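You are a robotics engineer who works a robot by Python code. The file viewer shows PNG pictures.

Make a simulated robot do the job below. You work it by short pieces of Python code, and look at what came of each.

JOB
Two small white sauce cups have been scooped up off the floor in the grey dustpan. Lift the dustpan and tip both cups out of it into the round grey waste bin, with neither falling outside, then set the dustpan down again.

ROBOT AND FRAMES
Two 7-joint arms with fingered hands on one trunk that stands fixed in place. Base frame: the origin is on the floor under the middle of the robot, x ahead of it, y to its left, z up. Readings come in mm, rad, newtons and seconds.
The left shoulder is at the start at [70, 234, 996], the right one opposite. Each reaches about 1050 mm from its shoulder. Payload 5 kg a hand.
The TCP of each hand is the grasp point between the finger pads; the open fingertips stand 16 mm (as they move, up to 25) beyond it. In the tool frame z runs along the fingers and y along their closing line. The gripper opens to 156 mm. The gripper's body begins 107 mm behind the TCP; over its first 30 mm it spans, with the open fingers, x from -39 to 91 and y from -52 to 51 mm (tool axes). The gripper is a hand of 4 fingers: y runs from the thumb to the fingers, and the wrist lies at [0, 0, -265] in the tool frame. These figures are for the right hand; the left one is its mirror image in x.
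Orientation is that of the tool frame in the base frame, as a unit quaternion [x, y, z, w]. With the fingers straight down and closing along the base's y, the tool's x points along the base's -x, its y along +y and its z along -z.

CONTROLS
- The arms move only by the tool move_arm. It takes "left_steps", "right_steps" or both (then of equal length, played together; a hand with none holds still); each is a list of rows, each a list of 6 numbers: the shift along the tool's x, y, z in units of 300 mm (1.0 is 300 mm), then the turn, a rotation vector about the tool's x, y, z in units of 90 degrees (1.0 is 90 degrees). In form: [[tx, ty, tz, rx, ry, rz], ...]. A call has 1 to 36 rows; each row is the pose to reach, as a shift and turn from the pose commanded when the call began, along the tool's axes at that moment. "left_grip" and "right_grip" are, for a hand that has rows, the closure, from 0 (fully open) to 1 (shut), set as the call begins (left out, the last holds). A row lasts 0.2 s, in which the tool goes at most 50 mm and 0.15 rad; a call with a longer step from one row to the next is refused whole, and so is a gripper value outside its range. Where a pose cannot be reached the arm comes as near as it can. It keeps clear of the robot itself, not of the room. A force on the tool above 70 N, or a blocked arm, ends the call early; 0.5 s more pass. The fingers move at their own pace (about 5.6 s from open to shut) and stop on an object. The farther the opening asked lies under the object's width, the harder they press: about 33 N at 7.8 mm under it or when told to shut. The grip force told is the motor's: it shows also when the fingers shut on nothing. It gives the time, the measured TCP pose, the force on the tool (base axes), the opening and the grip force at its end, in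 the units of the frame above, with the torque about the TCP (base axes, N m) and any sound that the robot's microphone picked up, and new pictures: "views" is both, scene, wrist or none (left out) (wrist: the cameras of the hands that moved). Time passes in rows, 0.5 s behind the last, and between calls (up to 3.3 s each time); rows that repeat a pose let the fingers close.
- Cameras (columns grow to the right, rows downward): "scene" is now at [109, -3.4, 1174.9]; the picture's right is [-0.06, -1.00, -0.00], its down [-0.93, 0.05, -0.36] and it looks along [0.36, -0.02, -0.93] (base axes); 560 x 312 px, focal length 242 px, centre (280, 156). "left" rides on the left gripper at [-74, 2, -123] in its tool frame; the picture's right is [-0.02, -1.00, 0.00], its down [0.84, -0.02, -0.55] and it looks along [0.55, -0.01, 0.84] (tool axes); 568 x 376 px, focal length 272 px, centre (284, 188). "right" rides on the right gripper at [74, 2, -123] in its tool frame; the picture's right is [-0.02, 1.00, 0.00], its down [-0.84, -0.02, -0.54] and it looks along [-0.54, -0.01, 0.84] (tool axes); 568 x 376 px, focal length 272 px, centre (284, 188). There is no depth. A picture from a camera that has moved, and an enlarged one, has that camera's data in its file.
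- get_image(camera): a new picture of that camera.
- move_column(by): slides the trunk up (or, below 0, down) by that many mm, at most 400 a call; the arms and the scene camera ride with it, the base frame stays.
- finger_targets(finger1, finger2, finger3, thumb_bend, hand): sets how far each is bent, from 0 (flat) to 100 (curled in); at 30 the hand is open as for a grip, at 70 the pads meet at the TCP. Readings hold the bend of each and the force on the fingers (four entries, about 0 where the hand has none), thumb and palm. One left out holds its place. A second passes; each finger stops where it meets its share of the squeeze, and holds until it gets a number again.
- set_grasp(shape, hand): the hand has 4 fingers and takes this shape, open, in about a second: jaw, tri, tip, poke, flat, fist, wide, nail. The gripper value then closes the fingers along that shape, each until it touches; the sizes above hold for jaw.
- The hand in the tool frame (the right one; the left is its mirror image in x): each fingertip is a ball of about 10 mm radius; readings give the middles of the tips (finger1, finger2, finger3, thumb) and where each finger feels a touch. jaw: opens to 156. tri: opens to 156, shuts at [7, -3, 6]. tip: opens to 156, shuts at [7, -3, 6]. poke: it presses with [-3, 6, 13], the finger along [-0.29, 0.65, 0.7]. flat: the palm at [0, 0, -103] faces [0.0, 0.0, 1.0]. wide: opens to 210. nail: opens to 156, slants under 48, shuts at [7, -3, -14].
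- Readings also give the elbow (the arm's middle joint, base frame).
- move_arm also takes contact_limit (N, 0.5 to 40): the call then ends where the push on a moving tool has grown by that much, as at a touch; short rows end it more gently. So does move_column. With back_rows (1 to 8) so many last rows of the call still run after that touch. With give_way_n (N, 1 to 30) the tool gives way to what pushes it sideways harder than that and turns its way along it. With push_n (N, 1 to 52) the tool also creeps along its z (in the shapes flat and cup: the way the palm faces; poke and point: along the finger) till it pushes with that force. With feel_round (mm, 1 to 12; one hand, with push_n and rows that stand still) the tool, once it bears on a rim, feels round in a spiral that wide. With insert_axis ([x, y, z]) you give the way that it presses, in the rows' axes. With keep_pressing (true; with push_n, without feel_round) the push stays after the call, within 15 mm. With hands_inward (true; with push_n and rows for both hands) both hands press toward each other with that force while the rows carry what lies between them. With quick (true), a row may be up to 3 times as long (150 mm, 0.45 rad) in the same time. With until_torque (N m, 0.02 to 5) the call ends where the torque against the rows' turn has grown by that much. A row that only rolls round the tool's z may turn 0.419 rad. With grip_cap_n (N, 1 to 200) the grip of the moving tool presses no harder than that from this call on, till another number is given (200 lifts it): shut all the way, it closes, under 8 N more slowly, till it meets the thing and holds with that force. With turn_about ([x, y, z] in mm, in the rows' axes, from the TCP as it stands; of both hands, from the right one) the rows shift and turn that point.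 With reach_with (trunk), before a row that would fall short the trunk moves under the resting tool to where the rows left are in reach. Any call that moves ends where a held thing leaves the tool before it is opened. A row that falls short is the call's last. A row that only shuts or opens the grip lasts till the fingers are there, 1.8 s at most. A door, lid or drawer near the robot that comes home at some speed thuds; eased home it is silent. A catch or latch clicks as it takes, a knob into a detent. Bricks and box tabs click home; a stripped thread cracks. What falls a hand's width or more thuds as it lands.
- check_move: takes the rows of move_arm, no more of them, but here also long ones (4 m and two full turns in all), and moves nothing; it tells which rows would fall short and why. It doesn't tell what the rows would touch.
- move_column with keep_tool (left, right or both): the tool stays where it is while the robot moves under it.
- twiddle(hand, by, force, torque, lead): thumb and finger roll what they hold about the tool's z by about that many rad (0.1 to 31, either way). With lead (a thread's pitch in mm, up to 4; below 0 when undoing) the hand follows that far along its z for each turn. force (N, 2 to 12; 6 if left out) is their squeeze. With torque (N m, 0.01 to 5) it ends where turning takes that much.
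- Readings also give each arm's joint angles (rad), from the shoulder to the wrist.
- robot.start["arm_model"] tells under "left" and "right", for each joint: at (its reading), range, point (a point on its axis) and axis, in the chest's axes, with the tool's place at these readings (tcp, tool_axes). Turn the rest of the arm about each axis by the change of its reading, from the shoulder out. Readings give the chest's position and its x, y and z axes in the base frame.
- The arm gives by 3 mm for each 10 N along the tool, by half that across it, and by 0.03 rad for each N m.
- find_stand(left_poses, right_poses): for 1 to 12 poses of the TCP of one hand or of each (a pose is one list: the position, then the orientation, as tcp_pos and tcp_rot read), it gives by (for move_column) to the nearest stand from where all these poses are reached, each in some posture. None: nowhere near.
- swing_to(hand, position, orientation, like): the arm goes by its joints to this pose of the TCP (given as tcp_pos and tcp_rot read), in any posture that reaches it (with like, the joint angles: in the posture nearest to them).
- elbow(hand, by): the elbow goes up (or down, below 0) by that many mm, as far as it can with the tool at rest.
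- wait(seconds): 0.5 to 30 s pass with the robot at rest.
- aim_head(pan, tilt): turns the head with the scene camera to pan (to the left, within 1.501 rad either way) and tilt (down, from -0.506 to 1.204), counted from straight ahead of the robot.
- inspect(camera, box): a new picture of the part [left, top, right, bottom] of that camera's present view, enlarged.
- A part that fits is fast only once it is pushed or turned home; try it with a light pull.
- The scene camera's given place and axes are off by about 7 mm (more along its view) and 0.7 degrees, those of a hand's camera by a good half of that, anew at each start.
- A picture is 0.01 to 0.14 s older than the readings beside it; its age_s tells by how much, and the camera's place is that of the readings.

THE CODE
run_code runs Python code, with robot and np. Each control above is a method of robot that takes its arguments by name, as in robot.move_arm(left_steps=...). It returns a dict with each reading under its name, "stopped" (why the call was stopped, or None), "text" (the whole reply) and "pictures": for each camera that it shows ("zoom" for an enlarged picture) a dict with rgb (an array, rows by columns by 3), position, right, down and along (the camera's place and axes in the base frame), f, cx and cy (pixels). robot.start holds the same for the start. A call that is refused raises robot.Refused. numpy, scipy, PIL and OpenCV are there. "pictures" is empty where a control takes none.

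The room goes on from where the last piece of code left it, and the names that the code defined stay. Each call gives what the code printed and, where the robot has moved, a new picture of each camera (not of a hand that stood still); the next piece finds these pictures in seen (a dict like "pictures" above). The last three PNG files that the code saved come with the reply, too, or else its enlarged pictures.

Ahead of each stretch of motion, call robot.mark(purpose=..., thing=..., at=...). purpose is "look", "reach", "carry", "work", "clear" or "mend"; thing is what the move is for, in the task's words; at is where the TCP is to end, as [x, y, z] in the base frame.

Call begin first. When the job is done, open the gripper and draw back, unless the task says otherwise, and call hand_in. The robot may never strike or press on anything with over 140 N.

Request:
begin()

```text
The code runs in /workdir/runs/start0.
time: 0.0
left_tcp_pos: [716.8, 218.2, 538.0]
left_tcp_rot: [-0.001, 1.0, 0.0, 0.0]
left_force: [-0.1, 0.8, 0.4]
left_wrist_torque: [0.04, 0.0, 0.0]
left_grip_width: 155.9
left_gripper_force: 0.0
left_shape: jaw
left_bend: [30.0, 30.0, 30.0, 30.0]
left_finger forces: [0.1, 0.0, 0.0, 0.0, 0.1, 0.0]
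left_fingertips: [[-21.3, 88.1, 6.2], [22.1, 88.0, 5.9], [21.5, -88.1, 5.8], [-21.3, -87.9, 5.9]]
left_joint angles: [0.827, 0.518, -0.913, 1.372, 0.909, -1.635, 2.185]
left_elbow: [320.2, 383.0, 795.9]
right_tcp_pos: [651.9, -351.4, 555.3]
right_tcp_rot: [0.0, 1.0, -0.001, 0.001]
right_force: [-0.1, 0.3, 0.4]
right_wrist_torque: [-0.03, -0.01, -0.01]
right_grip_width: 155.6
right_gripper_force: 0.1
right_shape: jaw
right_bend: [30.0, 30.0, 30.0, 30.0]
right_finger forces: [0.0, 0.0, 0.0, 0.1, 0.0, 0.0]
right_fingertips: [[22.2, 87.6, 6.5], [-21.9, 86.4, 6.3], [-22.1, -86.5, 5.6], [22.2, -87.1, 5.7]]
right_joint angles: [0.712, 0.86, -0.689, 1.339, -2.108, 1.592, 1.803]
right_elbow: [248.4, -484.5, 827.1]
trunk travel left (down, up): [-382.0, 558.0]
chest position: [0.4, -0.6, 995.4]
chest axes: [[1.0, 0.0, -0.0002], [0.0, 1.0, 0.0001], [0.0002, -0.0001, 1.0]]
head pan, tilt: [-0.058, 1.201]
at 0 s; pictures: scene, right, left
```

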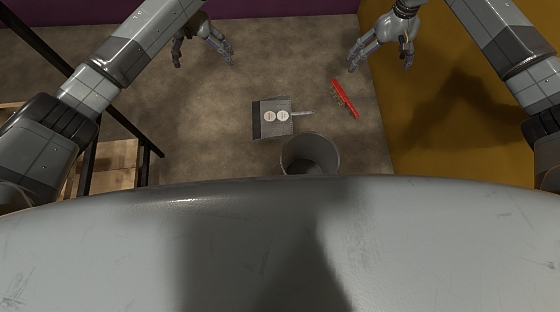

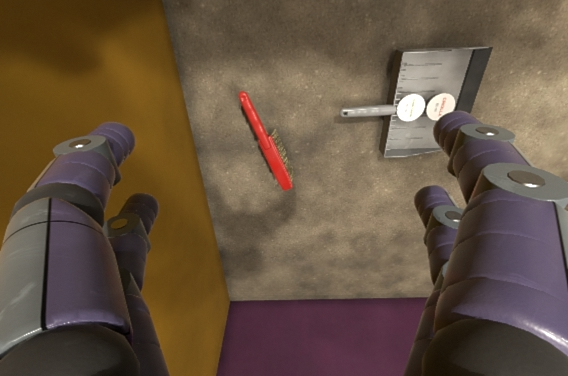

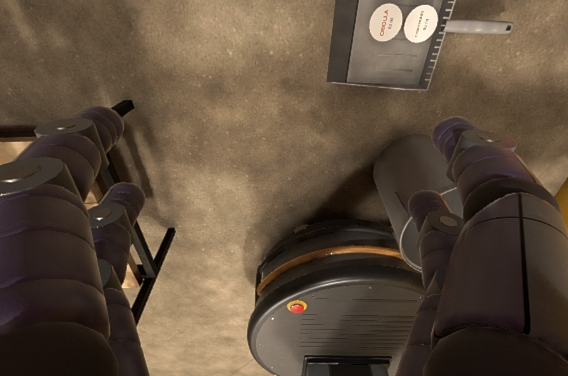

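```python
from PIL import Image
S=robot.start
for k,p in S['pictures'].items():
    print(k,{a:(np.round(b,4).tolist() if a!='rgb' else b.shape) for a,b in p.items()})
print(S['arm_model'])
z1=robot.inspect(camera='scene',box=[235,75,375,185])
z2=robot.inspect(camera='right',box=[325,30,505,170])
z3=robot.inspect(camera='left',box=[320,0,530,110])
for z in (z1,z2,z3):
    print(z['text']); print({a:(np.round(b,4).tolist() if a!='rgb' else b.shape) for a,b in z['pictures']['zoom'].items()})
```

```text
scene {'position': [109.0, -3.4, 1174.9], 'right': [-0.0574, -0.9984, -0.0001], 'down': [-0.9306, 0.0535, -0.3622], 'along': [0.3616, -0.0207, -0.9321], 'f': 241.8, 'cx': 280.0, 'cy': 156.0, 'age_s': 0.024, 'rgb': (312, 560, 3)}
right {'position': [578.5, -350.4, 677.1], 'right': [0.0247, 0.9997, -0.0023], 'down': [0.8388, -0.0195, 0.544], 'along': [0.5439, -0.0153, -0.839], 'f': 272.2, 'cx': 284.0, 'cy': 188.0, 'age_s': 0.026, 'rgb': (376, 568, 3)}
left {'position': [790.8, 219.6, 661.9], 'right': [0.0237, -0.9997, -0.0008], 'down': [-0.838, -0.0203, 0.5453], 'along': [-0.5451, -0.0122, -0.8382], 'f': 272.2, 'cx': 284.0, 'cy': 188.0, 'age_s': 0.052, 'rgb': (376, 568, 3)}
{'left': {'at': [0.82694, 0.51871, -0.91281, 1.37165, 0.90984, -1.63537, 2.1855], 'range': [[-1.15192, 2.96706], [-0.40143, 2.56563], [-2.56563, 2.56563], [0.03491, 2.51327], [-2.86234, 2.86234], [-2.00713, 2.00713], [-3.00197, 3.00197]], 'point': [[69.8, 157.1, 0.1], [69.8, 233.7, 0.1], [137.2, 285.9, -61.9], [317.5, 385.3, -200.5], [443.7, 327.9, -211.9], [717.2, 218.0, -193.4], [717.1, 218.0, -248.4]], 'axis': [[0.0, -1.0, 0.0001], [0.677, 0.0, 0.736], [-0.6391, -0.4958, 0.588], [-0.3125, -0.5311, -0.7876], [-0.8153, 0.5754, -0.0645], [-0.5766, -0.817, 0.0003], [0.0003, 0.0002, 1.0]], 'slides': [False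, False, False, False, False, False, False], 'tcp': [717.1, 217.9, -458.0], 'tool_axes': [[-1.0, -0.0001, 0.0003], [-0.0001, 1.0, -0.0002], [-0.0003, -0.0002, -1.0]]}, 'right': {'at': [0.71175, 0.86132, -0.68975, 1.33919, -2.10836, 1.59209, 1.80205], 'range': [[-1.15192, 2.96706], [-0.40143, 2.56563], [-2.56563, 2.56563], [0.03491, 2.51327], [-2.86234, 2.86234], [-2.00713, 2.00713], [-3.00197, 3.00197]], 'point': [[69.8, -156.9, 0.1], [69.8, -233.5, 0.1], [114.7, -313.5, -51.9], [248.9, -486.5, -168.7], [387.3, -482.9, -182.5], [651.4, -351.0, -176.4], [651.4, -351.0, -231.4]], 'axis': [[0.0, -1.0, 0.0001], [-0.7571, 0.0, -0.6533], [0.4256, -0.7587, -0.4932], [0.0994, -0.5025, 0.8588], [0.9731, 0.2293, 0.0215], [-0.2294, 0.9733, -0.0002], [0.0002, -0.0001, -1.0]], 'slides': [False, False, False, False, False, False, False], 'tcp': [651.4, -351.0, -441.0], 'tool_axes': [[-1.0, -0.0001, -0.0002], [-0.0001, 1.0, -0.0001], [0.0002, -0.0001, -1.0]]}}
2.84 times; it has an f, cx and cy of its own
{'position': [109.0, -3.4, 1174.9], 'right': [-0.0574, -0.9984, -0.0001], 'down': [-0.9306, 0.0535, -0.3622], 'along': [0.3616, -0.0207, -0.9321], 'f': 685.9, 'cx': 209.1, 'cy': 229.7, 'age_s': 0.024, 'rgb': (312, 560, 3)}
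2.69 times; it has an f, cx and cy of its own
{'position': [578.5, -350.4, 677.1], 'right': [0.0247, 0.9997, -0.0023], 'down': [0.8388, -0.0195, 0.544], 'along': [0.5439, -0.0153, -0.839], 'f': 731.0, 'cx': -67.8, 'cy': 424.3, 'age_s': 0.026, 'rgb': (376, 568, 3)}
2.70 times; it has an f, cx and cy of its own
{'position': [790.8, 219.6, 661.9], 'right': [0.0237, -0.9997, -0.0008], 'down': [-0.838, -0.0203, 0.5453], 'along': [-0.5451, -0.0122, -0.8382], 'f': 736.2, 'cx': -97.4, 'cy': 508.5, 'age_s': 0.052, 'rgb': (376, 568, 3)}
at 0 s; pictures: 002_zoom.png, 003_zoom.png, 004_zoom.png
```

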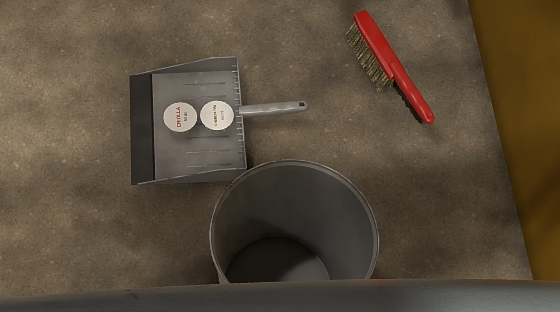

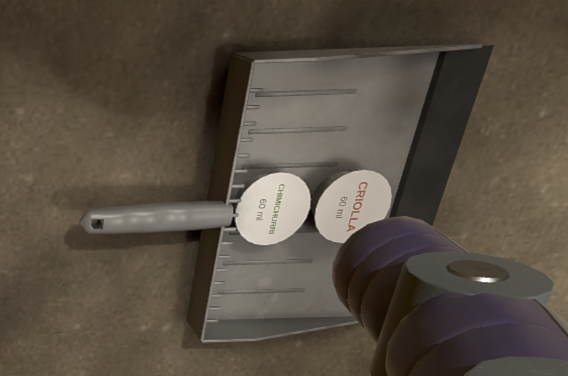

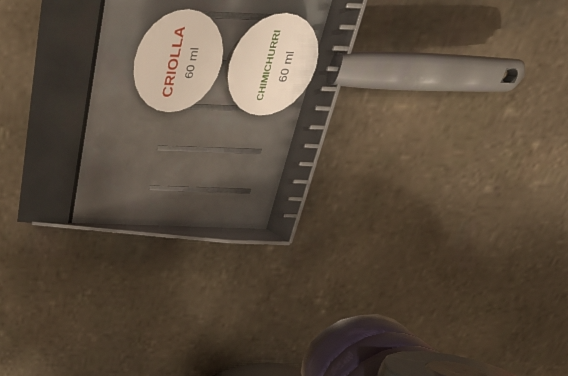

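```python
Z={}
def zoom(cam,box,name,scale=2):
    z=robot.inspect(camera=cam,box=box); p=z['pictures']['zoom']; Z[name]=p
    im=Image.fromarray(np.asarray(p['rgb']).astype(np.uint8)); im=im.resize((im.width*scale,im.height*scale),Image.LANCZOS); im.save(name+'.png')
    return p
Z['z1']=z1['pictures']['zoom'];Z['z2']=z2['pictures']['zoom'];Z['z3']=z3['pictures']['zoom']
zoom('scene',[240,92,330,144],'s_a')
zoom('right',[335,80,435,146],'r_a')
zoom('left',[410,0,520,72],'l_a')
```

```text
at 0 s; pictures: s_a.png, r_a.png, l_a.png
```

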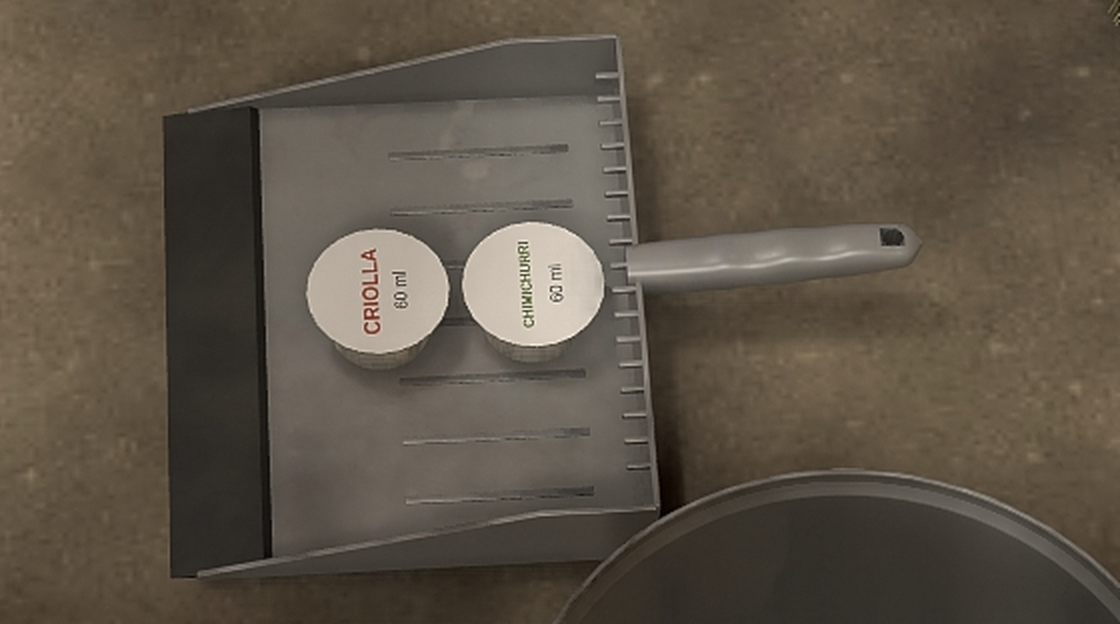

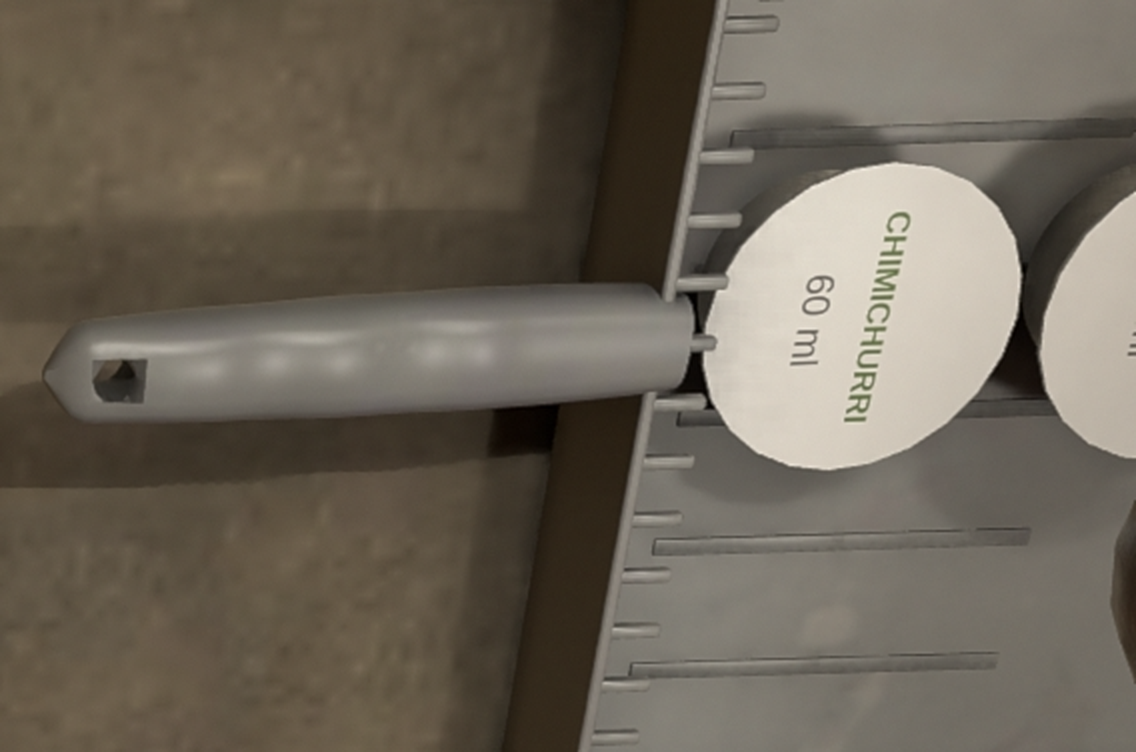

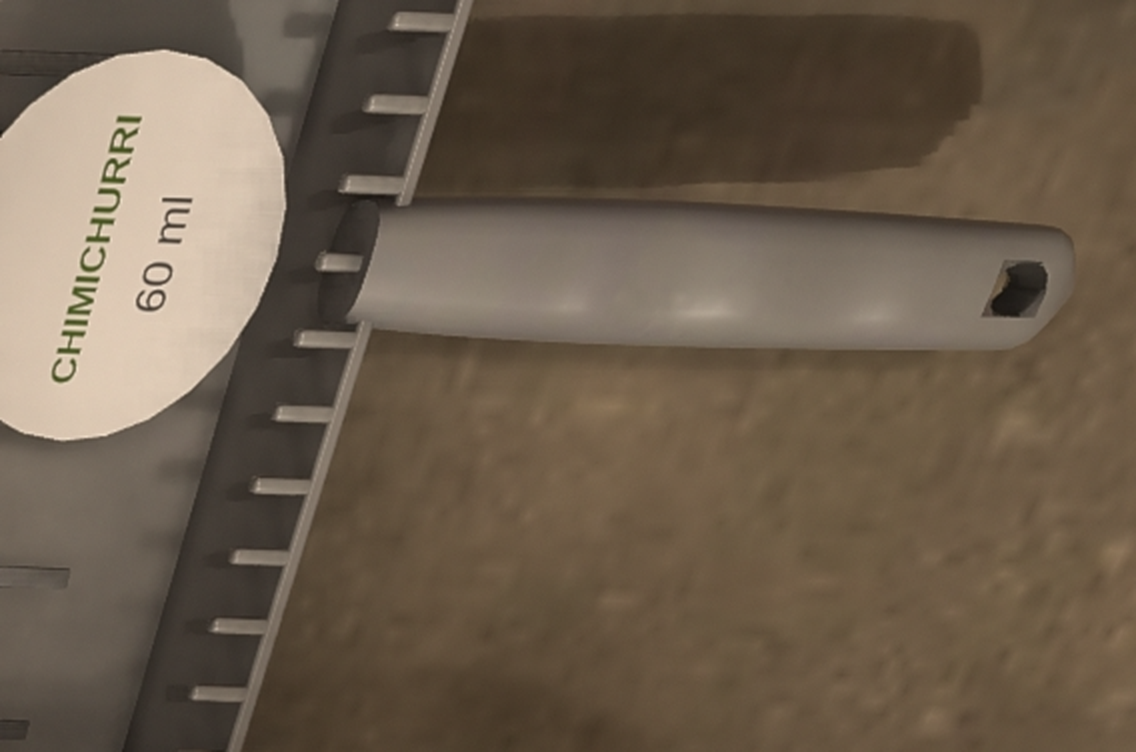

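```python
def ray(p,u,v):
    d=np.array(p['along'])+np.array(p['right'])*(u-p['cx'])/p['f']+np.array(p['down'])*(v-p['cy'])/p['f']
    return np.array(p['position'],float),d/np.linalg.norm(d)
def tri(*obs):
    A=np.zeros((3,3));b=np.zeros(3);rs=[]
    for p,u,v in obs:
        o,d=ray(p,u,v);M=np.eye(3)-np.outer(d,d);A+=M;b+=M@o;rs.append((o,M))
    x=np.linalg.solve(A,b)
    return np.round(x,1),[round(float(np.linalg.norm(M@(x-o))),1) for o,M in rs]
def onz(p,u,v,z):
    o,d=ray(p,u,v);return o+d*(z-o[2])/d[2]
def proj(p,X):
    d=np.asarray(X,float)-np.array(p['position']);w=d@np.array(p['along'])
    return np.stack([p['cx']+p['f']*(d@np.array(p['right']))/w,p['cy']+p['f']*(d@np.array(p['down']))/w],-1)
s,r,l=Z['s_a'],Z['r_a'],Z['l_a']
print('hole',tri((s,892/2,236/2),(r,119/2,381/2),(l,1016/2,289/2)),tri((r,119/2,381/2),(l,1016/2,289/2)))
print('mid tooth tip',tri((s,613/2,266/2),(r,715/2,343/2),(l,318/2,262/2)),tri((r,715/2,343/2),(l,318/2,262/2)))
print('tip',tri((s,922/2,244/2),(r,42/2,375/2)))
print('cup chimi',tri((s,533/2,284/2),(Z['z2'],272,209),(Z['z3'],273,64)))
print('cup criolla',tri((s,378/2,291/2),(Z['z2'],353,207),(Z['z3'],178,61)))
print('back near top corner',tri((s,658/2,510/2),(Z['z2'],253,60),(Z['z3'],291,243)))
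print('back far top corner',tri((s,617/2,37/2),(Z['z2'],203,342)))
print('lip near corner',tri((s,171/2,577/2),(Z['z2'],493,45),(Z['z3'],18,221)))
print('lip far',onz(s,163/2,116/2,0),'lip near',onz(s,171/2,577/2,0))
print('back near bottom',onz(Z['z2'],234,53,0),'back far bottom',onz(Z['z2'],187,320,0))
zoom('scene',[265,122,355,182],'s_bin')
zoom('left',[360,120,500,280],'l_bin')
zoom('scene',[0,0,560,200],'s_all')
```

```text
hole (array([ 778. , -213.8,   60.4]), [5.6, 1.9, 6.4]) (array([ 776.5, -213.6,   54.9]), [3.2, 3.2])
mid tooth tip (array([778.2, -89.8,  46.8]), [5.8, 1.8, 5.9]) (array([776.7, -88.5,  41.1]), [2.5, 2.5])
tip (array([ 778.1, -230.1,   59.5]), [1.7, 1.7])
cup chimi (array([778.9, -55.2,  33.3]), [5.5, 2.7, 4.7])
cup criolla (array([778.9,  15. ,  34.3]), [5.5, 2.8, 4.6])
back near top corner (array([ 657. , -101.7,   46.1]), [5.1, 2.7, 5.5])
back far top corner (array([ 896.9, -103. ,   55.8]), [2.0, 2.0])
lip near corner (array([658.4, 113.5,  -0.7]), [6.1, 4.3, 5.3])
lip far [906.36020321 111.53476205   0.        ] lip near [ 6.64409813e+02  1.11687187e+02 -2.27373675e-13]
back near bottom [ 656.16737622 -103.31738525    0.        ] back far bottom [ 8.97948092e+02 -1.02459255e+02  1.13686838e-13]
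at 0 s; pictures: s_bin.png, l_bin.png, s_all.png
```

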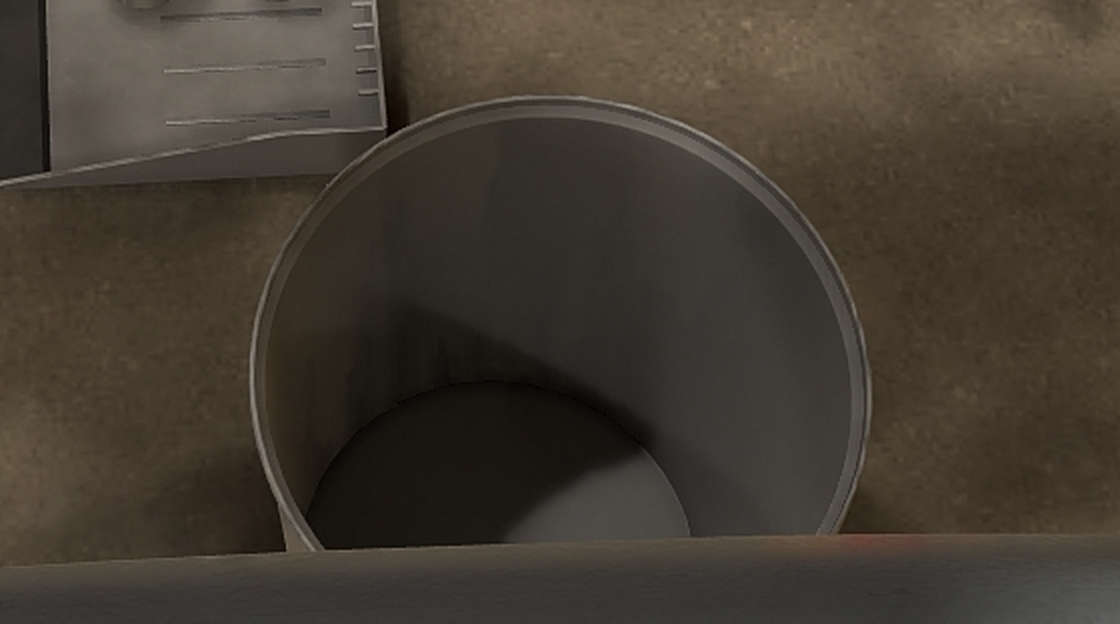

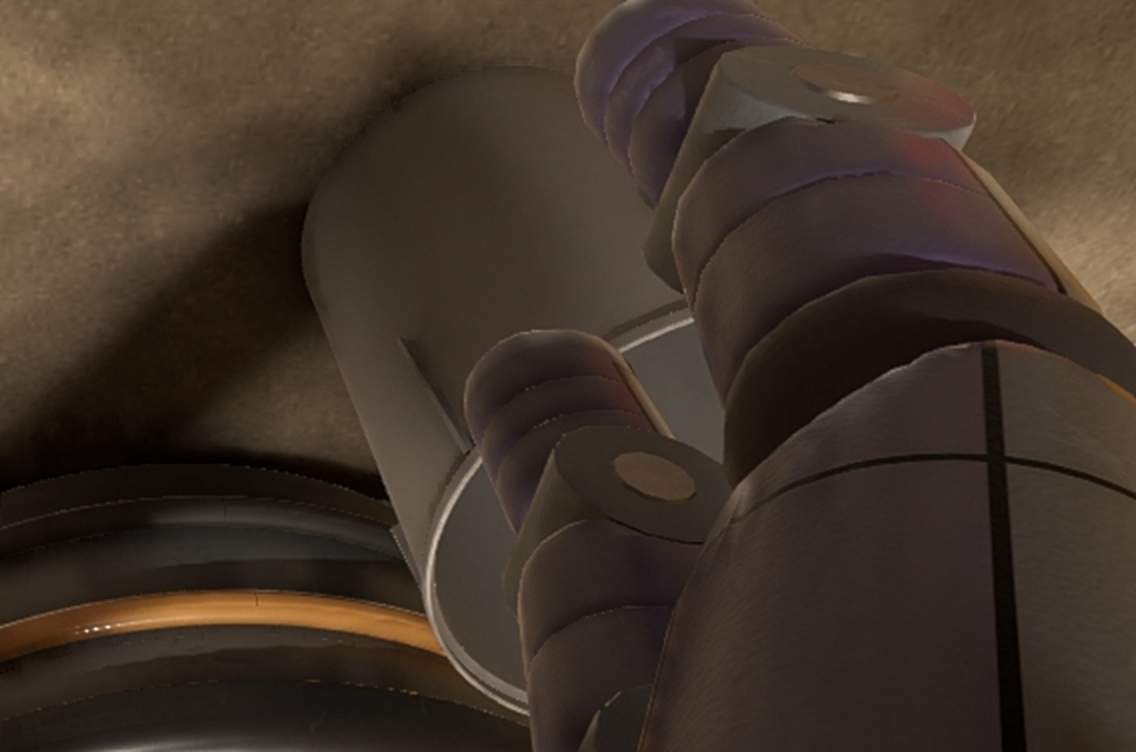

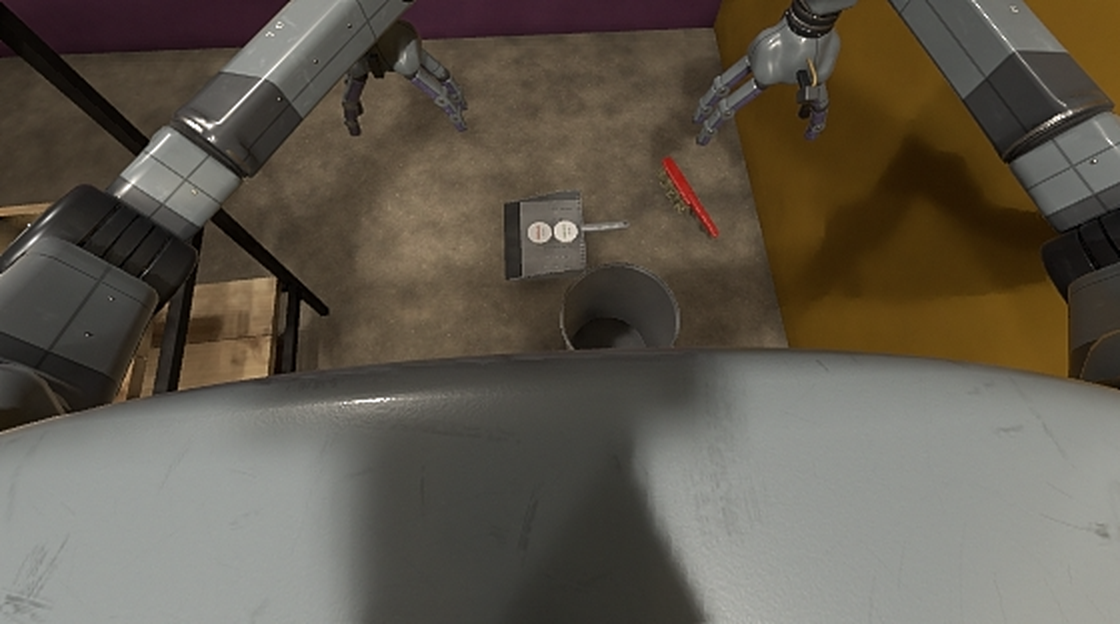

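```python
from scipy.optimize import least_squares
sb,lb=Z['s_bin'],Z['l_bin']
sp=np.array([(250,380),(262,295),(325,188),(388,135),(540,96),(700,125),(800,210),(860,330),(872,400),(860,485),(838,532),(262,460),(300,535)])/2
lp=np.array([(424,585),(440,510),(472,455),(432,635),(470,686),(522,714),(625,346),(688,313)])/2
def res(x):
    return [np.linalg.norm(onz(sb,u,v,x[2])[:2]-x[:2])-x[3] for u,v in sp]+[np.linalg.norm(onz(lb,u,v,x[2])[:2]-x[:2])-x[3] for u,v in lp]
f=least_squares(res,[450,-130,280,115]);print('rim',f.x.round(1),np.round(f.fun,1))
sp2=np.array([(312,515),(360,430),(490,380),(600,405),(660,460),(690,530)])/2
f2=least_squares(lambda x:[np.linalg.norm(onz(sb,u,v,5)[:2]-x[:2])-x[2] for u,v in sp2],[450,-130,90]);print('bottom scene',f2.x.round(1),f2.fun.round(1))
lp2=np.array([(302,240),(320,175),(380,112),(450,75),(510,66),(570,73)])/2
f3=least_squares(lambda x:[np.linalg.norm(onz(lb,u,v,0)[:2]-x[:2])-x[2] for u,v in lp2],[450,-130,90]);print('bottom left',f3.x.round(1),f3.fun.round(1))
sa=Z['s_all']
for n,(u,v) in dict(w1=(786,348),w2=(714,30),w3=(100,52),brush1=(668,160),brush2=(715,235),rack=(328,313)).items(): print(n,onz(sa,u/2,v/2,0).round())
R0=S['pictures']['right']
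for n,(u,v) in dict(w1=(162,0),w2=(229,300),b1=(243,93),b2=(288,190)).items(): print(n,onz(R0,u,v,0).round())
```

```text
rim [ 440.6 -140.2  270.8  122.4] [-5.6 -4.4 -2.3  0.2  0.9  4.7  1.5 -1.2 -1.  -1.6 -2.8 -5.9 -7.1  4.2
  4.6  5.1  4.9  4.6  2.9 -1.8 -0.1]
bottom scene [ 449.1 -145.5   94.1] [ 0.   0.5 -1.2  0.9  0.5 -0.6]
bottom left [ 436.9 -134.1   97.8] [-0.5  1.  -0.5  0.2 -0.7  0.5]
w1 [ 434. -595.    0.]
w2 [1553. -606.    0.]
w3 [1570. 1431.    0.]
brush1 [1030. -377.    0.]
brush2 [ 769. -473.    0.]
rack [597. 574.   0.]
w1 [ 553. -601.    0.]
w2 [1552. -599.    0.]
b1 [ 741. -455.    0.]
b2 [1025. -351.    0.]
at 0 s; pictures: none, as the robot has not moved
```

```python
from scipy.spatial.transform import Rotation as Rot, Slerp
# handle width seen from each camera
def width(p,u1,v1,u2,v2,z=48):
    a=onz(p,u1/2,v1/2,z);b=onz(p,u2/2,v2/2,z);m=(a+b)/2;d=m-np.array(p['position']);ang=np.arctan2(d[0],-d[2])
    return m.round(1),round(abs(a[0]-b[0])*np.cos(ang),1),round(np.degrees(ang))
print(width(l,600,198,600,344),width(l,800,207,800,349),width(l,1000,223,980,349),width(l,410,205,380,329))
print(width(r,450,285,450,411),width(r,300,297,300,419),width(r,120,319,120,422),width(r,620,284,620,396))
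print(width(s,720,233,722,289),width(s,790,228,792,282),width(s,880,224,882,270))
def Rpan(head,tilt,lean=0,pitch=0):
    # tool orientation for pan heading (deg from +x), lip-down tilt; lean: fingers lean forward about handle axis
    R0=np.array([[0,-1,0],[-1,0,0],[0,0,-1]],float).T
    R0=Rot.from_euler('y',-lean,degrees=True)*Rot.from_euler('x',pitch,degrees=True)*Rot.from_matrix(R0)
    return Rot.from_euler('z',head-90,degrees=True)*Rot.from_euler('x',-tilt,degrees=True)*R0
for lean in (0,3,6,10,15):
    q=Rpan(90,0,lean).as_quat()
    print(lean,robot.find_stand(right_poses=[[778,-155,42,*q]])['text'])
AM=S['arm_model']['right']
def fk(q):
    T=np.eye(4);pts=[]
    for i in range(7):
        p=np.array(AM['point'][i]);a=np.array(AM['axis'][i]);a/=np.linalg.norm(a)
        pts.append(T[:3,:3]@p+T[:3,3])
        Rm=Rot.from_rotvec(a*(q[i]-AM['at'][i])).as_matrix();M=np.eye(4);M[:3,:3]=Rm;M[:3,3]=p-Rm@p;T=T@M
    return T[:3,:3]@np.array(AM['tcp'])+T[:3,3],T[:3,:3]@np.array(AM['tool_axes']).T,np.array(pts)
for e in (0.035,0.1,0.2,0.3,0.4,0.5,0.6,0.7):
    q=np.array(AM['at']);q[3]=e;P=fk(q)[2];print(e,np.linalg.norm(P[5]-P[1]).round(1))
```

```text
(array([ 774.3, -137.5,   48. ]), np.float64(23.4), -2) (array([ 774.1, -175.5,   48. ]), np.float64(22.8), -2) (array([ 773.7, -211.8,   48. ]), np.float64(20.3), -2) (array([774.1, -98.8,  48. ]), np.float64(20.0), -2)
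(array([ 776.9, -146. ,   48. ]), np.float64(24.8), 18) (array([ 778.2, -176.4,   48. ]), np.float64(24.1), 18) (array([ 779.9, -213. ,   48. ]), np.float64(20.4), 18) (array([ 776. , -111.6,   48. ]), np.float64(22.0), 17)
(array([ 783.3, -141. ,   48. ]), np.float64(24.7), 31) (array([ 784.5, -172.5,   48. ]), np.float64(23.8), 31) (array([ 786.3, -213.1,   48. ]), np.float64(20.3), 31)
0 by: None
3 by: None
6 by: None
10 by: None
15 by: None
0.035 777.1
0.1 776.7
0.2 774.4
0.3 770.2
0.4 764.2
0.5 756.2
0.6 746.4
0.7 734.7
at 0 s; pictures: scene
```

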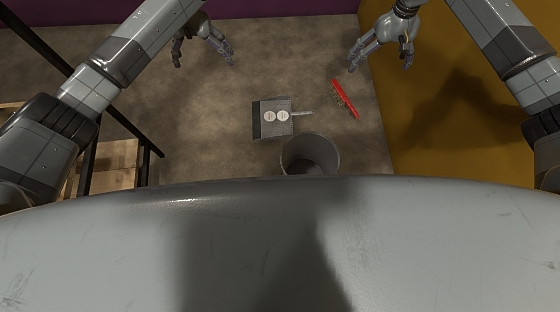

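```python
print(Rpan(90,0,15).as_matrix().round(2),Rpan(90,0,15).as_quat())
for z in (42,80,150,300):
  out=[]
  for lean in (0,10,20,30,45):
    q=Rpan(90,0,lean).as_quat()
    out.append((lean,robot.find_stand(right_poses=[[778,-155,z,*map(float,q)]])['text']))
  print(z,out)
for z in (42,):
  out=[]
  for lean in (0,10,20,30,45):
    q=(Rpan(90,0,lean)*Rot.from_euler('z',180,degrees=True)).as_quat()
    out.append((lean,robot.find_stand(right_poses=[[778,-155,z,*map(float,q)]])['text']))
  print('flip',z,out)
def rows_to(p0,R0,poses):
    return [[*map(float,R0.inv().apply(np.asarray(p,float)-p0)/300),*map(float,(R0.inv()*Rr).as_rotvec()/(np.pi/2))] for p,Rr in poses]
p0=np.array(S['right_tcp_pos']);Rc=Rot.from_quat(S['right_tcp_rot'])
print(robot.check_move(right_steps=rows_to(p0,Rc,[([778,-155,520],Rpan(90,0,15)),([778,-155,424],Rpan(90,0,15))]))['text'])
print(robot.check_move(right_steps=rows_to(p0,Rc,[([778,-155,520],Rpan(90,0,0)),([778,-155,424],Rpan(90,0,0))]))['text'])
print(robot.check_move(right_steps=rows_to(p0,Rc,[([778,-155,520],Rpan(90,0,15)),([778,-155,42],Rpan(90,0,15))]))['text'])
```

```text
[[ 0.   -0.97  0.26]
 [-1.    0.    0.  ]
 [ 0.   -0.26 -0.97]] [ 0.70105738 -0.70105738  0.09229596 -0.09229596]
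42 [(0, 'by: None'), (10, 'by: None'), (20, 'by: -300.0'), (30, 'by: -300.0'), (45, 'by: -300.0')]
80 [(0, 'by: None'), (10, 'by: None'), (20, 'by: -300.0'), (30, 'by: -300.0'), (45, 'by: -300.0')]
150 [(0, 'by: None'), (10, 'by: -300.0'), (20, 'by: -300.0'), (30, 'by: -300.0'), (45, 'by: -300.0')]
300 [(0, 'by: -300.0'), (10, 'by: -300.0'), (20, 'by: -300.0'), (30, 'by: -300.0'), (45, 'by: -200.0')]
flip 42 [(0, 'by: None'), (10, 'by: None'), (20, 'by: -300.0'), (30, 'by: -300.0'), (45, 'by: -300.0')]
every row is in reach
right fingertips at the last pose, as now bent (base frame): [[695.0, -176.0, 396.0], [695.0, -132.0, 396.0], [863.0, -132.0, 440.0], [863.0, -176.0, 440.0]]
every row is in reach
right fingertips at the last pose, as now bent (base frame): [[690.0, -176.0, 418.0], [690.0, -132.0, 418.0], [864.0, -132.0, 418.0], [864.0, -176.0, 418.0]]
right hand would fall short: row 2 (row 2: joint 4 at its end (1 is at the shoulder); short by 262.0 mm and 0.0 rad; the last pose is in reach with the trunk moved by -250.0 mm; with reach_with the robot looks for a place from which the rows are in reach)
right fingertips at the last pose, as now bent (base frame): [[694.0, -176.0, 14.0], [694.0, -132.0, 14.0], [862.0, -132.0, 58.0], [862.0, -176.0, 58.0]]
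at 0 s; pictures: scene
```

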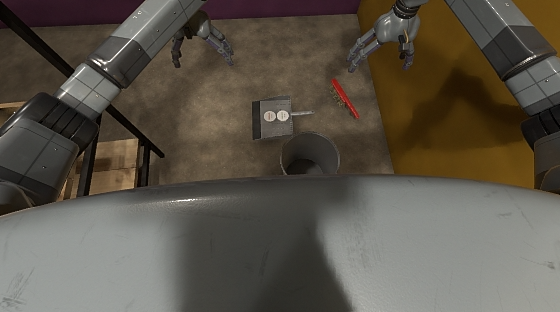

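```python
def ease(n,a=0.25):
    t=np.linspace(0,1,1001);v=np.minimum(1,np.minimum(t,1-t)/a);v=np.sin(v*np.pi/2)
    c=np.concatenate([[0],np.cumsum((v[1:]+v[:-1])/2)]);c/=c[-1]
    return np.interp(np.arange(1,n+1)/n,t,c)
def line(pa,Ra,pb,Rb,n):
    sl=Slerp([0,1],Rot.concatenate([Ra,Rb]))
    return [(np.asarray(pa,float)+(np.asarray(pb,float)-pa)*u,sl(min(u,1.0))) for u in ease(n)]
cmd={'p':np.array(S['right_tcp_pos'],float),'R':Rot.from_quat(S['right_tcp_rot'])}
def brief(o):
    for k in ('time','stopped','right_tcp_pos','right_tcp_rot','right_force','right_wrist_torque','right_grip_width','right_gripper_force','right_finger forces','right_fingertips','right_joint angles','right_elbow','chest position','left_tcp_pos'):
        if k in o: print(k,o[k])
def go(poses,**kw):
    o=robot.move_arm(right_steps=rows_to(cmd['p'],cmd['R'],poses),**kw)
    if o['stopped'] is None: cmd['p']=np.array(poses[-1][0],float);cmd['R']=poses[-1][1]
    else: cmd['p']=np.array(o['right_tcp_pos'],float);cmd['R']=Rot.from_quat(o['right_tcp_rot'])
    return o
LEAN=11;PITCH=-4
Rg=Rpan(90,0,LEAN,PITCH);pg=np.array([778,-153,42.])
pre=pg-100*Rg.apply([0,0,1]);print(pre)
robot.mark(purpose='reach',thing='grey dustpan handle',at=pg.tolist())
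o=go(line(cmd['p'],cmd['R'],pre+[0,0,365],Rg,16),right_grip=0.55)
print(o['text'])
```

```text
[ 758.96558057 -146.02435263  139.9235989 ]
time: 3.7
left_tcp_pos: [716.9, 218.2, 537.7]
left_tcp_rot: [-0.001, 1.0, 0.0, 0.0]
left_force: [-0.3, 0.1, -0.7]
left_wrist_torque: [0.0, -0.01, 0.04]
left_grip_width: 155.9
left_gripper_force: 0.0
left_shape: jaw
left_bend: [30.0, 30.0, 30.0, 30.0]
left_finger forces: [0.0, 0.1, 0.0, 0.0, 0.0, 0.0]
left_fingertips: [[-21.3, 88.1, 6.2], [22.1, 88.0, 5.9], [21.5, -88.1, 5.8], [-21.3, -87.9, 5.9]]
left_joint angles: [0.827, 0.518, -0.913, 1.37, 0.909, -1.635, 2.185]
left_elbow: [320.2, 383.0, 795.9]
right_tcp_pos: [759.5, -145.0, 504.4]
right_tcp_rot: [-0.701, 0.706, -0.09, 0.042]
right_force: [-0.7, 0.7, 0.4]
right_wrist_torque: [-0.02, 0.0, -0.02]
right_grip_width: 69.9
right_gripper_force: 0.1
right_shape: jaw
right_bend: [52.0, 52.0, 52.0, 52.0]
right_finger forces: [0.0, 0.0, 0.1, 0.0, 0.0, 0.0]
right_fingertips: [[21.9, 44.5, 6.1], [-21.4, 44.7, 5.7], [-21.5, -44.3, 6.5], [21.7, -43.6, 6.4]]
right_joint angles: [0.983, 0.426, -1.051, 1.018, -2.297, 1.354, 0.503]
right_elbow: [355.9, -349.7, 824.5]
right joints allow a turn about the tool's z of: [2.618, -3.491]
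trunk travel left (down, up): [-382.0, 558.0]
chest position: [0.5, -0.3, 995.3]
chest axes: [[1.0, 0.0, -0.0003], [0.0, 1.0, -0.0002], [0.0003, 0.0002, 1.0]]
head pan, tilt: [-0.058, 1.201]
at 4 s; pictures: scene, right
```

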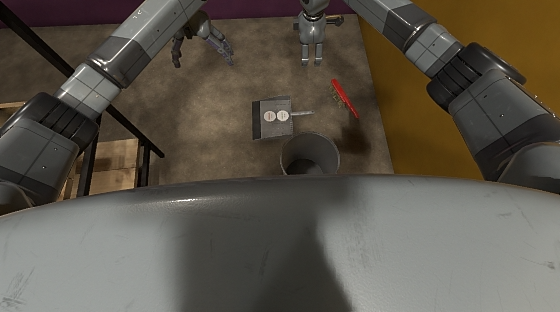

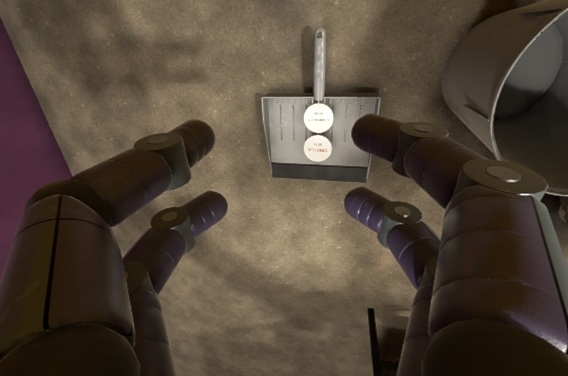

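```python
Z['r1']=seen['right']
zoom('right',[235,20,405,190],'r_b')
zoom('right',[400,0,568,210],'r_bin')
```

```text
at 4 s; pictures: r_b.png, r_bin.png
```

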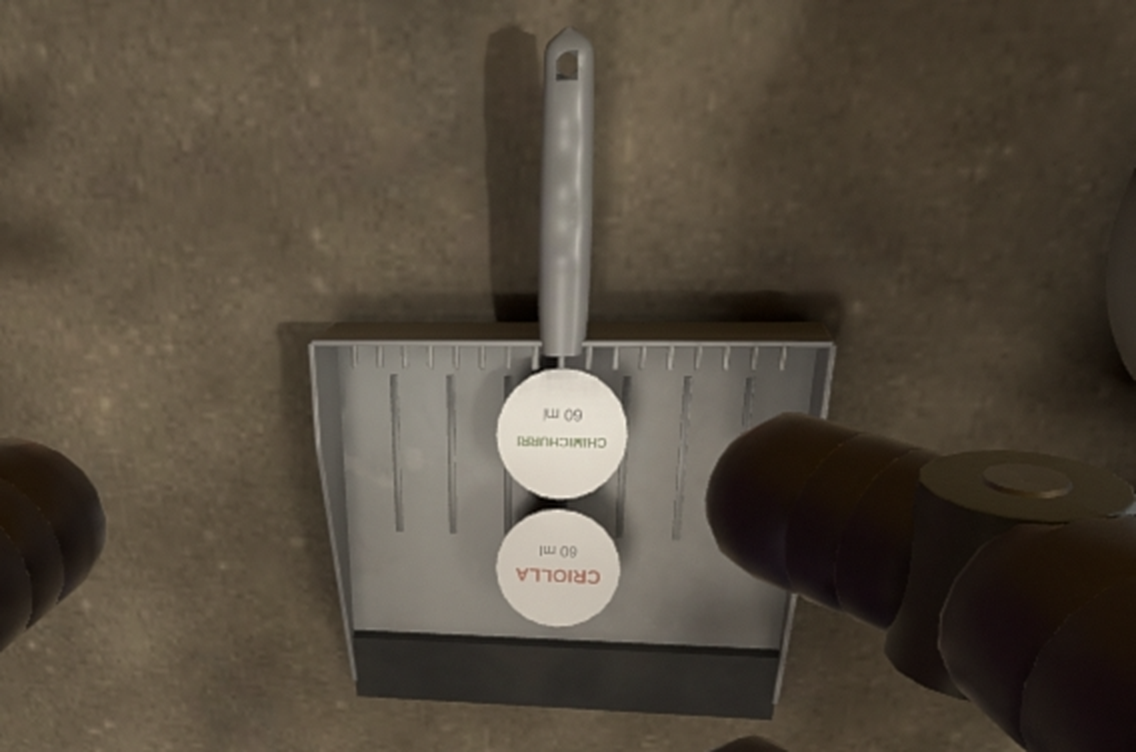

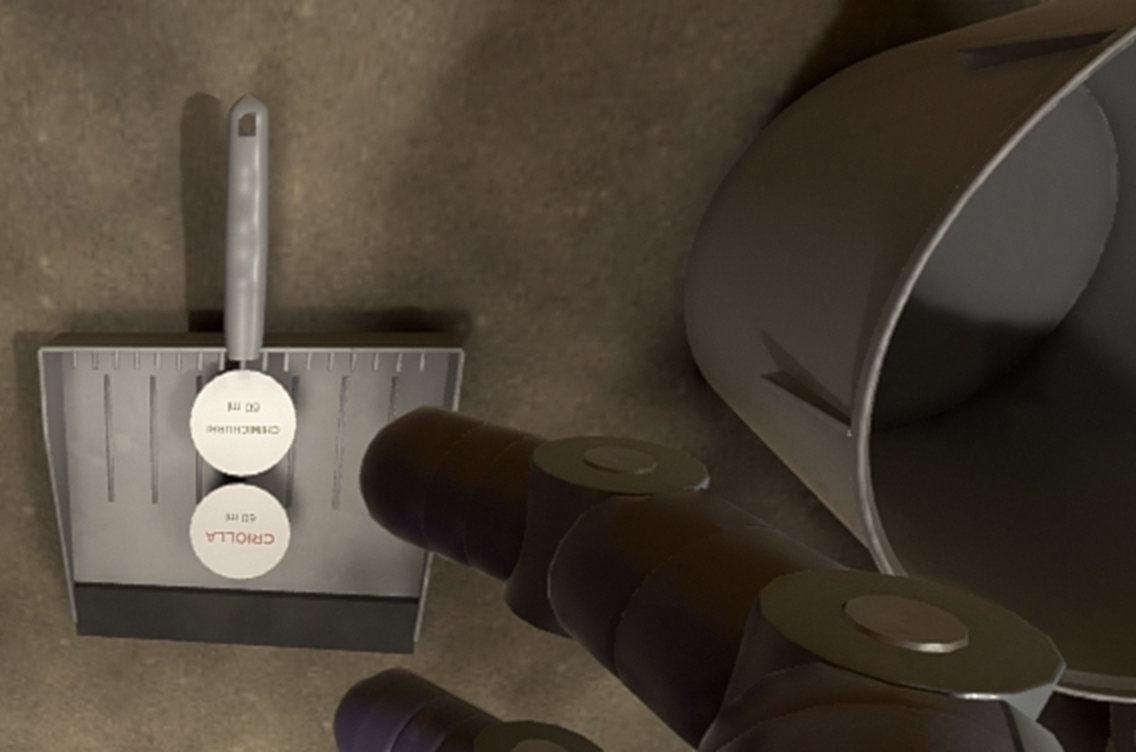

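```python
rb,rbin=Z['r_b'],Z['r_bin']
print('hole',tri((r,119/2,381/2),(rb,567/2,65/2),(l,1016/2,289/2)),'root',onz(rb,563/2,343/2,45))
rp=np.array([(1130,32),(1050,103),(970,195),(905,290),(868,385),(862,460),(872,530),(895,572),(1070,690),(1130,699)])/2
def res(x):
    return [np.linalg.norm(onz(c,u,v,x[2])[:2]-x[:2])-x[3] for c,pp in ((sb,sp),(lb,lp),(rbin,rp)) for u,v in pp]
f=least_squares(res,[450,-130,280,115]);print('rim',f.x.round(1),np.round(f.fun,1))
robot.mark(purpose='reach',thing='grey dustpan handle',at=pg.tolist())
o=robot.move_column(by=-365,keep_tool='left')
print(o['text'])
```

```text
hole (array([ 777.6, -213.4,   54.8]), [2.4, 2.0, 4.1]) root [ 777.62947228 -100.22670307   45.        ]
rim [ 439.2 -141.8  268.9  122. ] [-3.4 -1.7  0.8  3.4  3.7  6.5  2.3 -1.5 -1.8 -2.9 -4.4 -4.4 -6.2  5.2
  5.5  5.9  6.   5.8  4.1 -1.1  0.6  1.   0.3 -0.7 -0.  -0.4 -2.1 -2.9
 -4.7 -6.3 -6.6]
time: 9.5
left_tcp_pos: [718.3, 217.9, 538.3]
left_tcp_rot: [-0.001, 1.0, 0.0, 0.0]
left_force: [0.7, 0.6, 0.2]
left_wrist_torque: [-0.01, -0.02, 0.01]
left_grip_width: 155.9
left_gripper_force: 0.1
left_shape: jaw
left_bend: [30.0, 30.0, 30.0, 30.0]
left_finger forces: [0.1, 0.0, 0.0, 0.0, 0.0, 0.1]
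left_fingertips: [[-21.3, 88.1, 6.2], [22.1, 88.0, 5.9], [21.5, -88.1, 5.8], [-21.3, -87.9, 5.9]]
left_joint angles: [1.491, 0.616, -1.059, 1.438, 1.433, -2.021, 2.344]
left_elbow: [374.3, 413.9, 621.8]
right_tcp_pos: [758.7, -145.1, 139.6]
right_tcp_rot: [-0.7, 0.707, -0.09, 0.042]
right_force: [0.5, 0.6, -0.3]
right_wrist_torque: [0.01, -0.01, -0.03]
right_grip_width: 69.9
right_gripper_force: 0.1
right_shape: jaw
right_bend: [52.0, 52.0, 52.0, 52.0]
right_finger forces: [0.0, 0.0, 0.0, 0.0, 0.1, 0.0]
right_fingertips: [[21.9, 44.5, 6.1], [-21.4, 44.7, 5.7], [-21.5, -44.3, 6.5], [21.7, -43.6, 6.4]]
right_joint angles: [0.976, 0.424, -1.035, 1.019, -2.307, 1.36, 0.501]
right_elbow: [353.2, -351.2, 457.5]
trunk travel left (down, up): [-17.0, 923.0]
chest position: [0.5, 0.1, 633.1]
chest axes: [[1.0, 0.0, -0.0001], [0.0, 1.0, 0.0], [0.0001, 0.0, 1.0]]
head pan, tilt: [-0.058, 1.201]
at 10 s; pictures: scene, right
```

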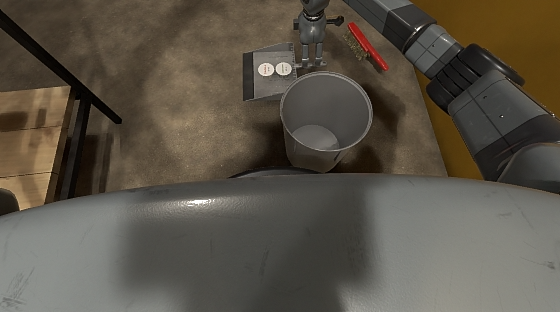

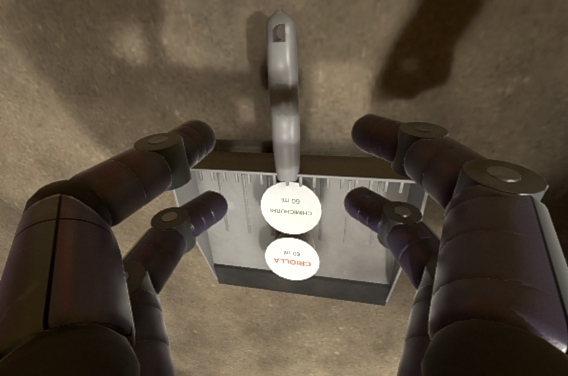

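```python
Z['r2']=seen['right'];Z['s2']=seen['scene']
zoom('right',[140,0,440,200],'r_c')
zoom('scene',[235,65,415,180],'s_bin2')
zoom('scene',[230,35,350,105],'s_c')
```

```text
at 10 s; pictures: r_c.png, s_bin2.png, s_c.png
```

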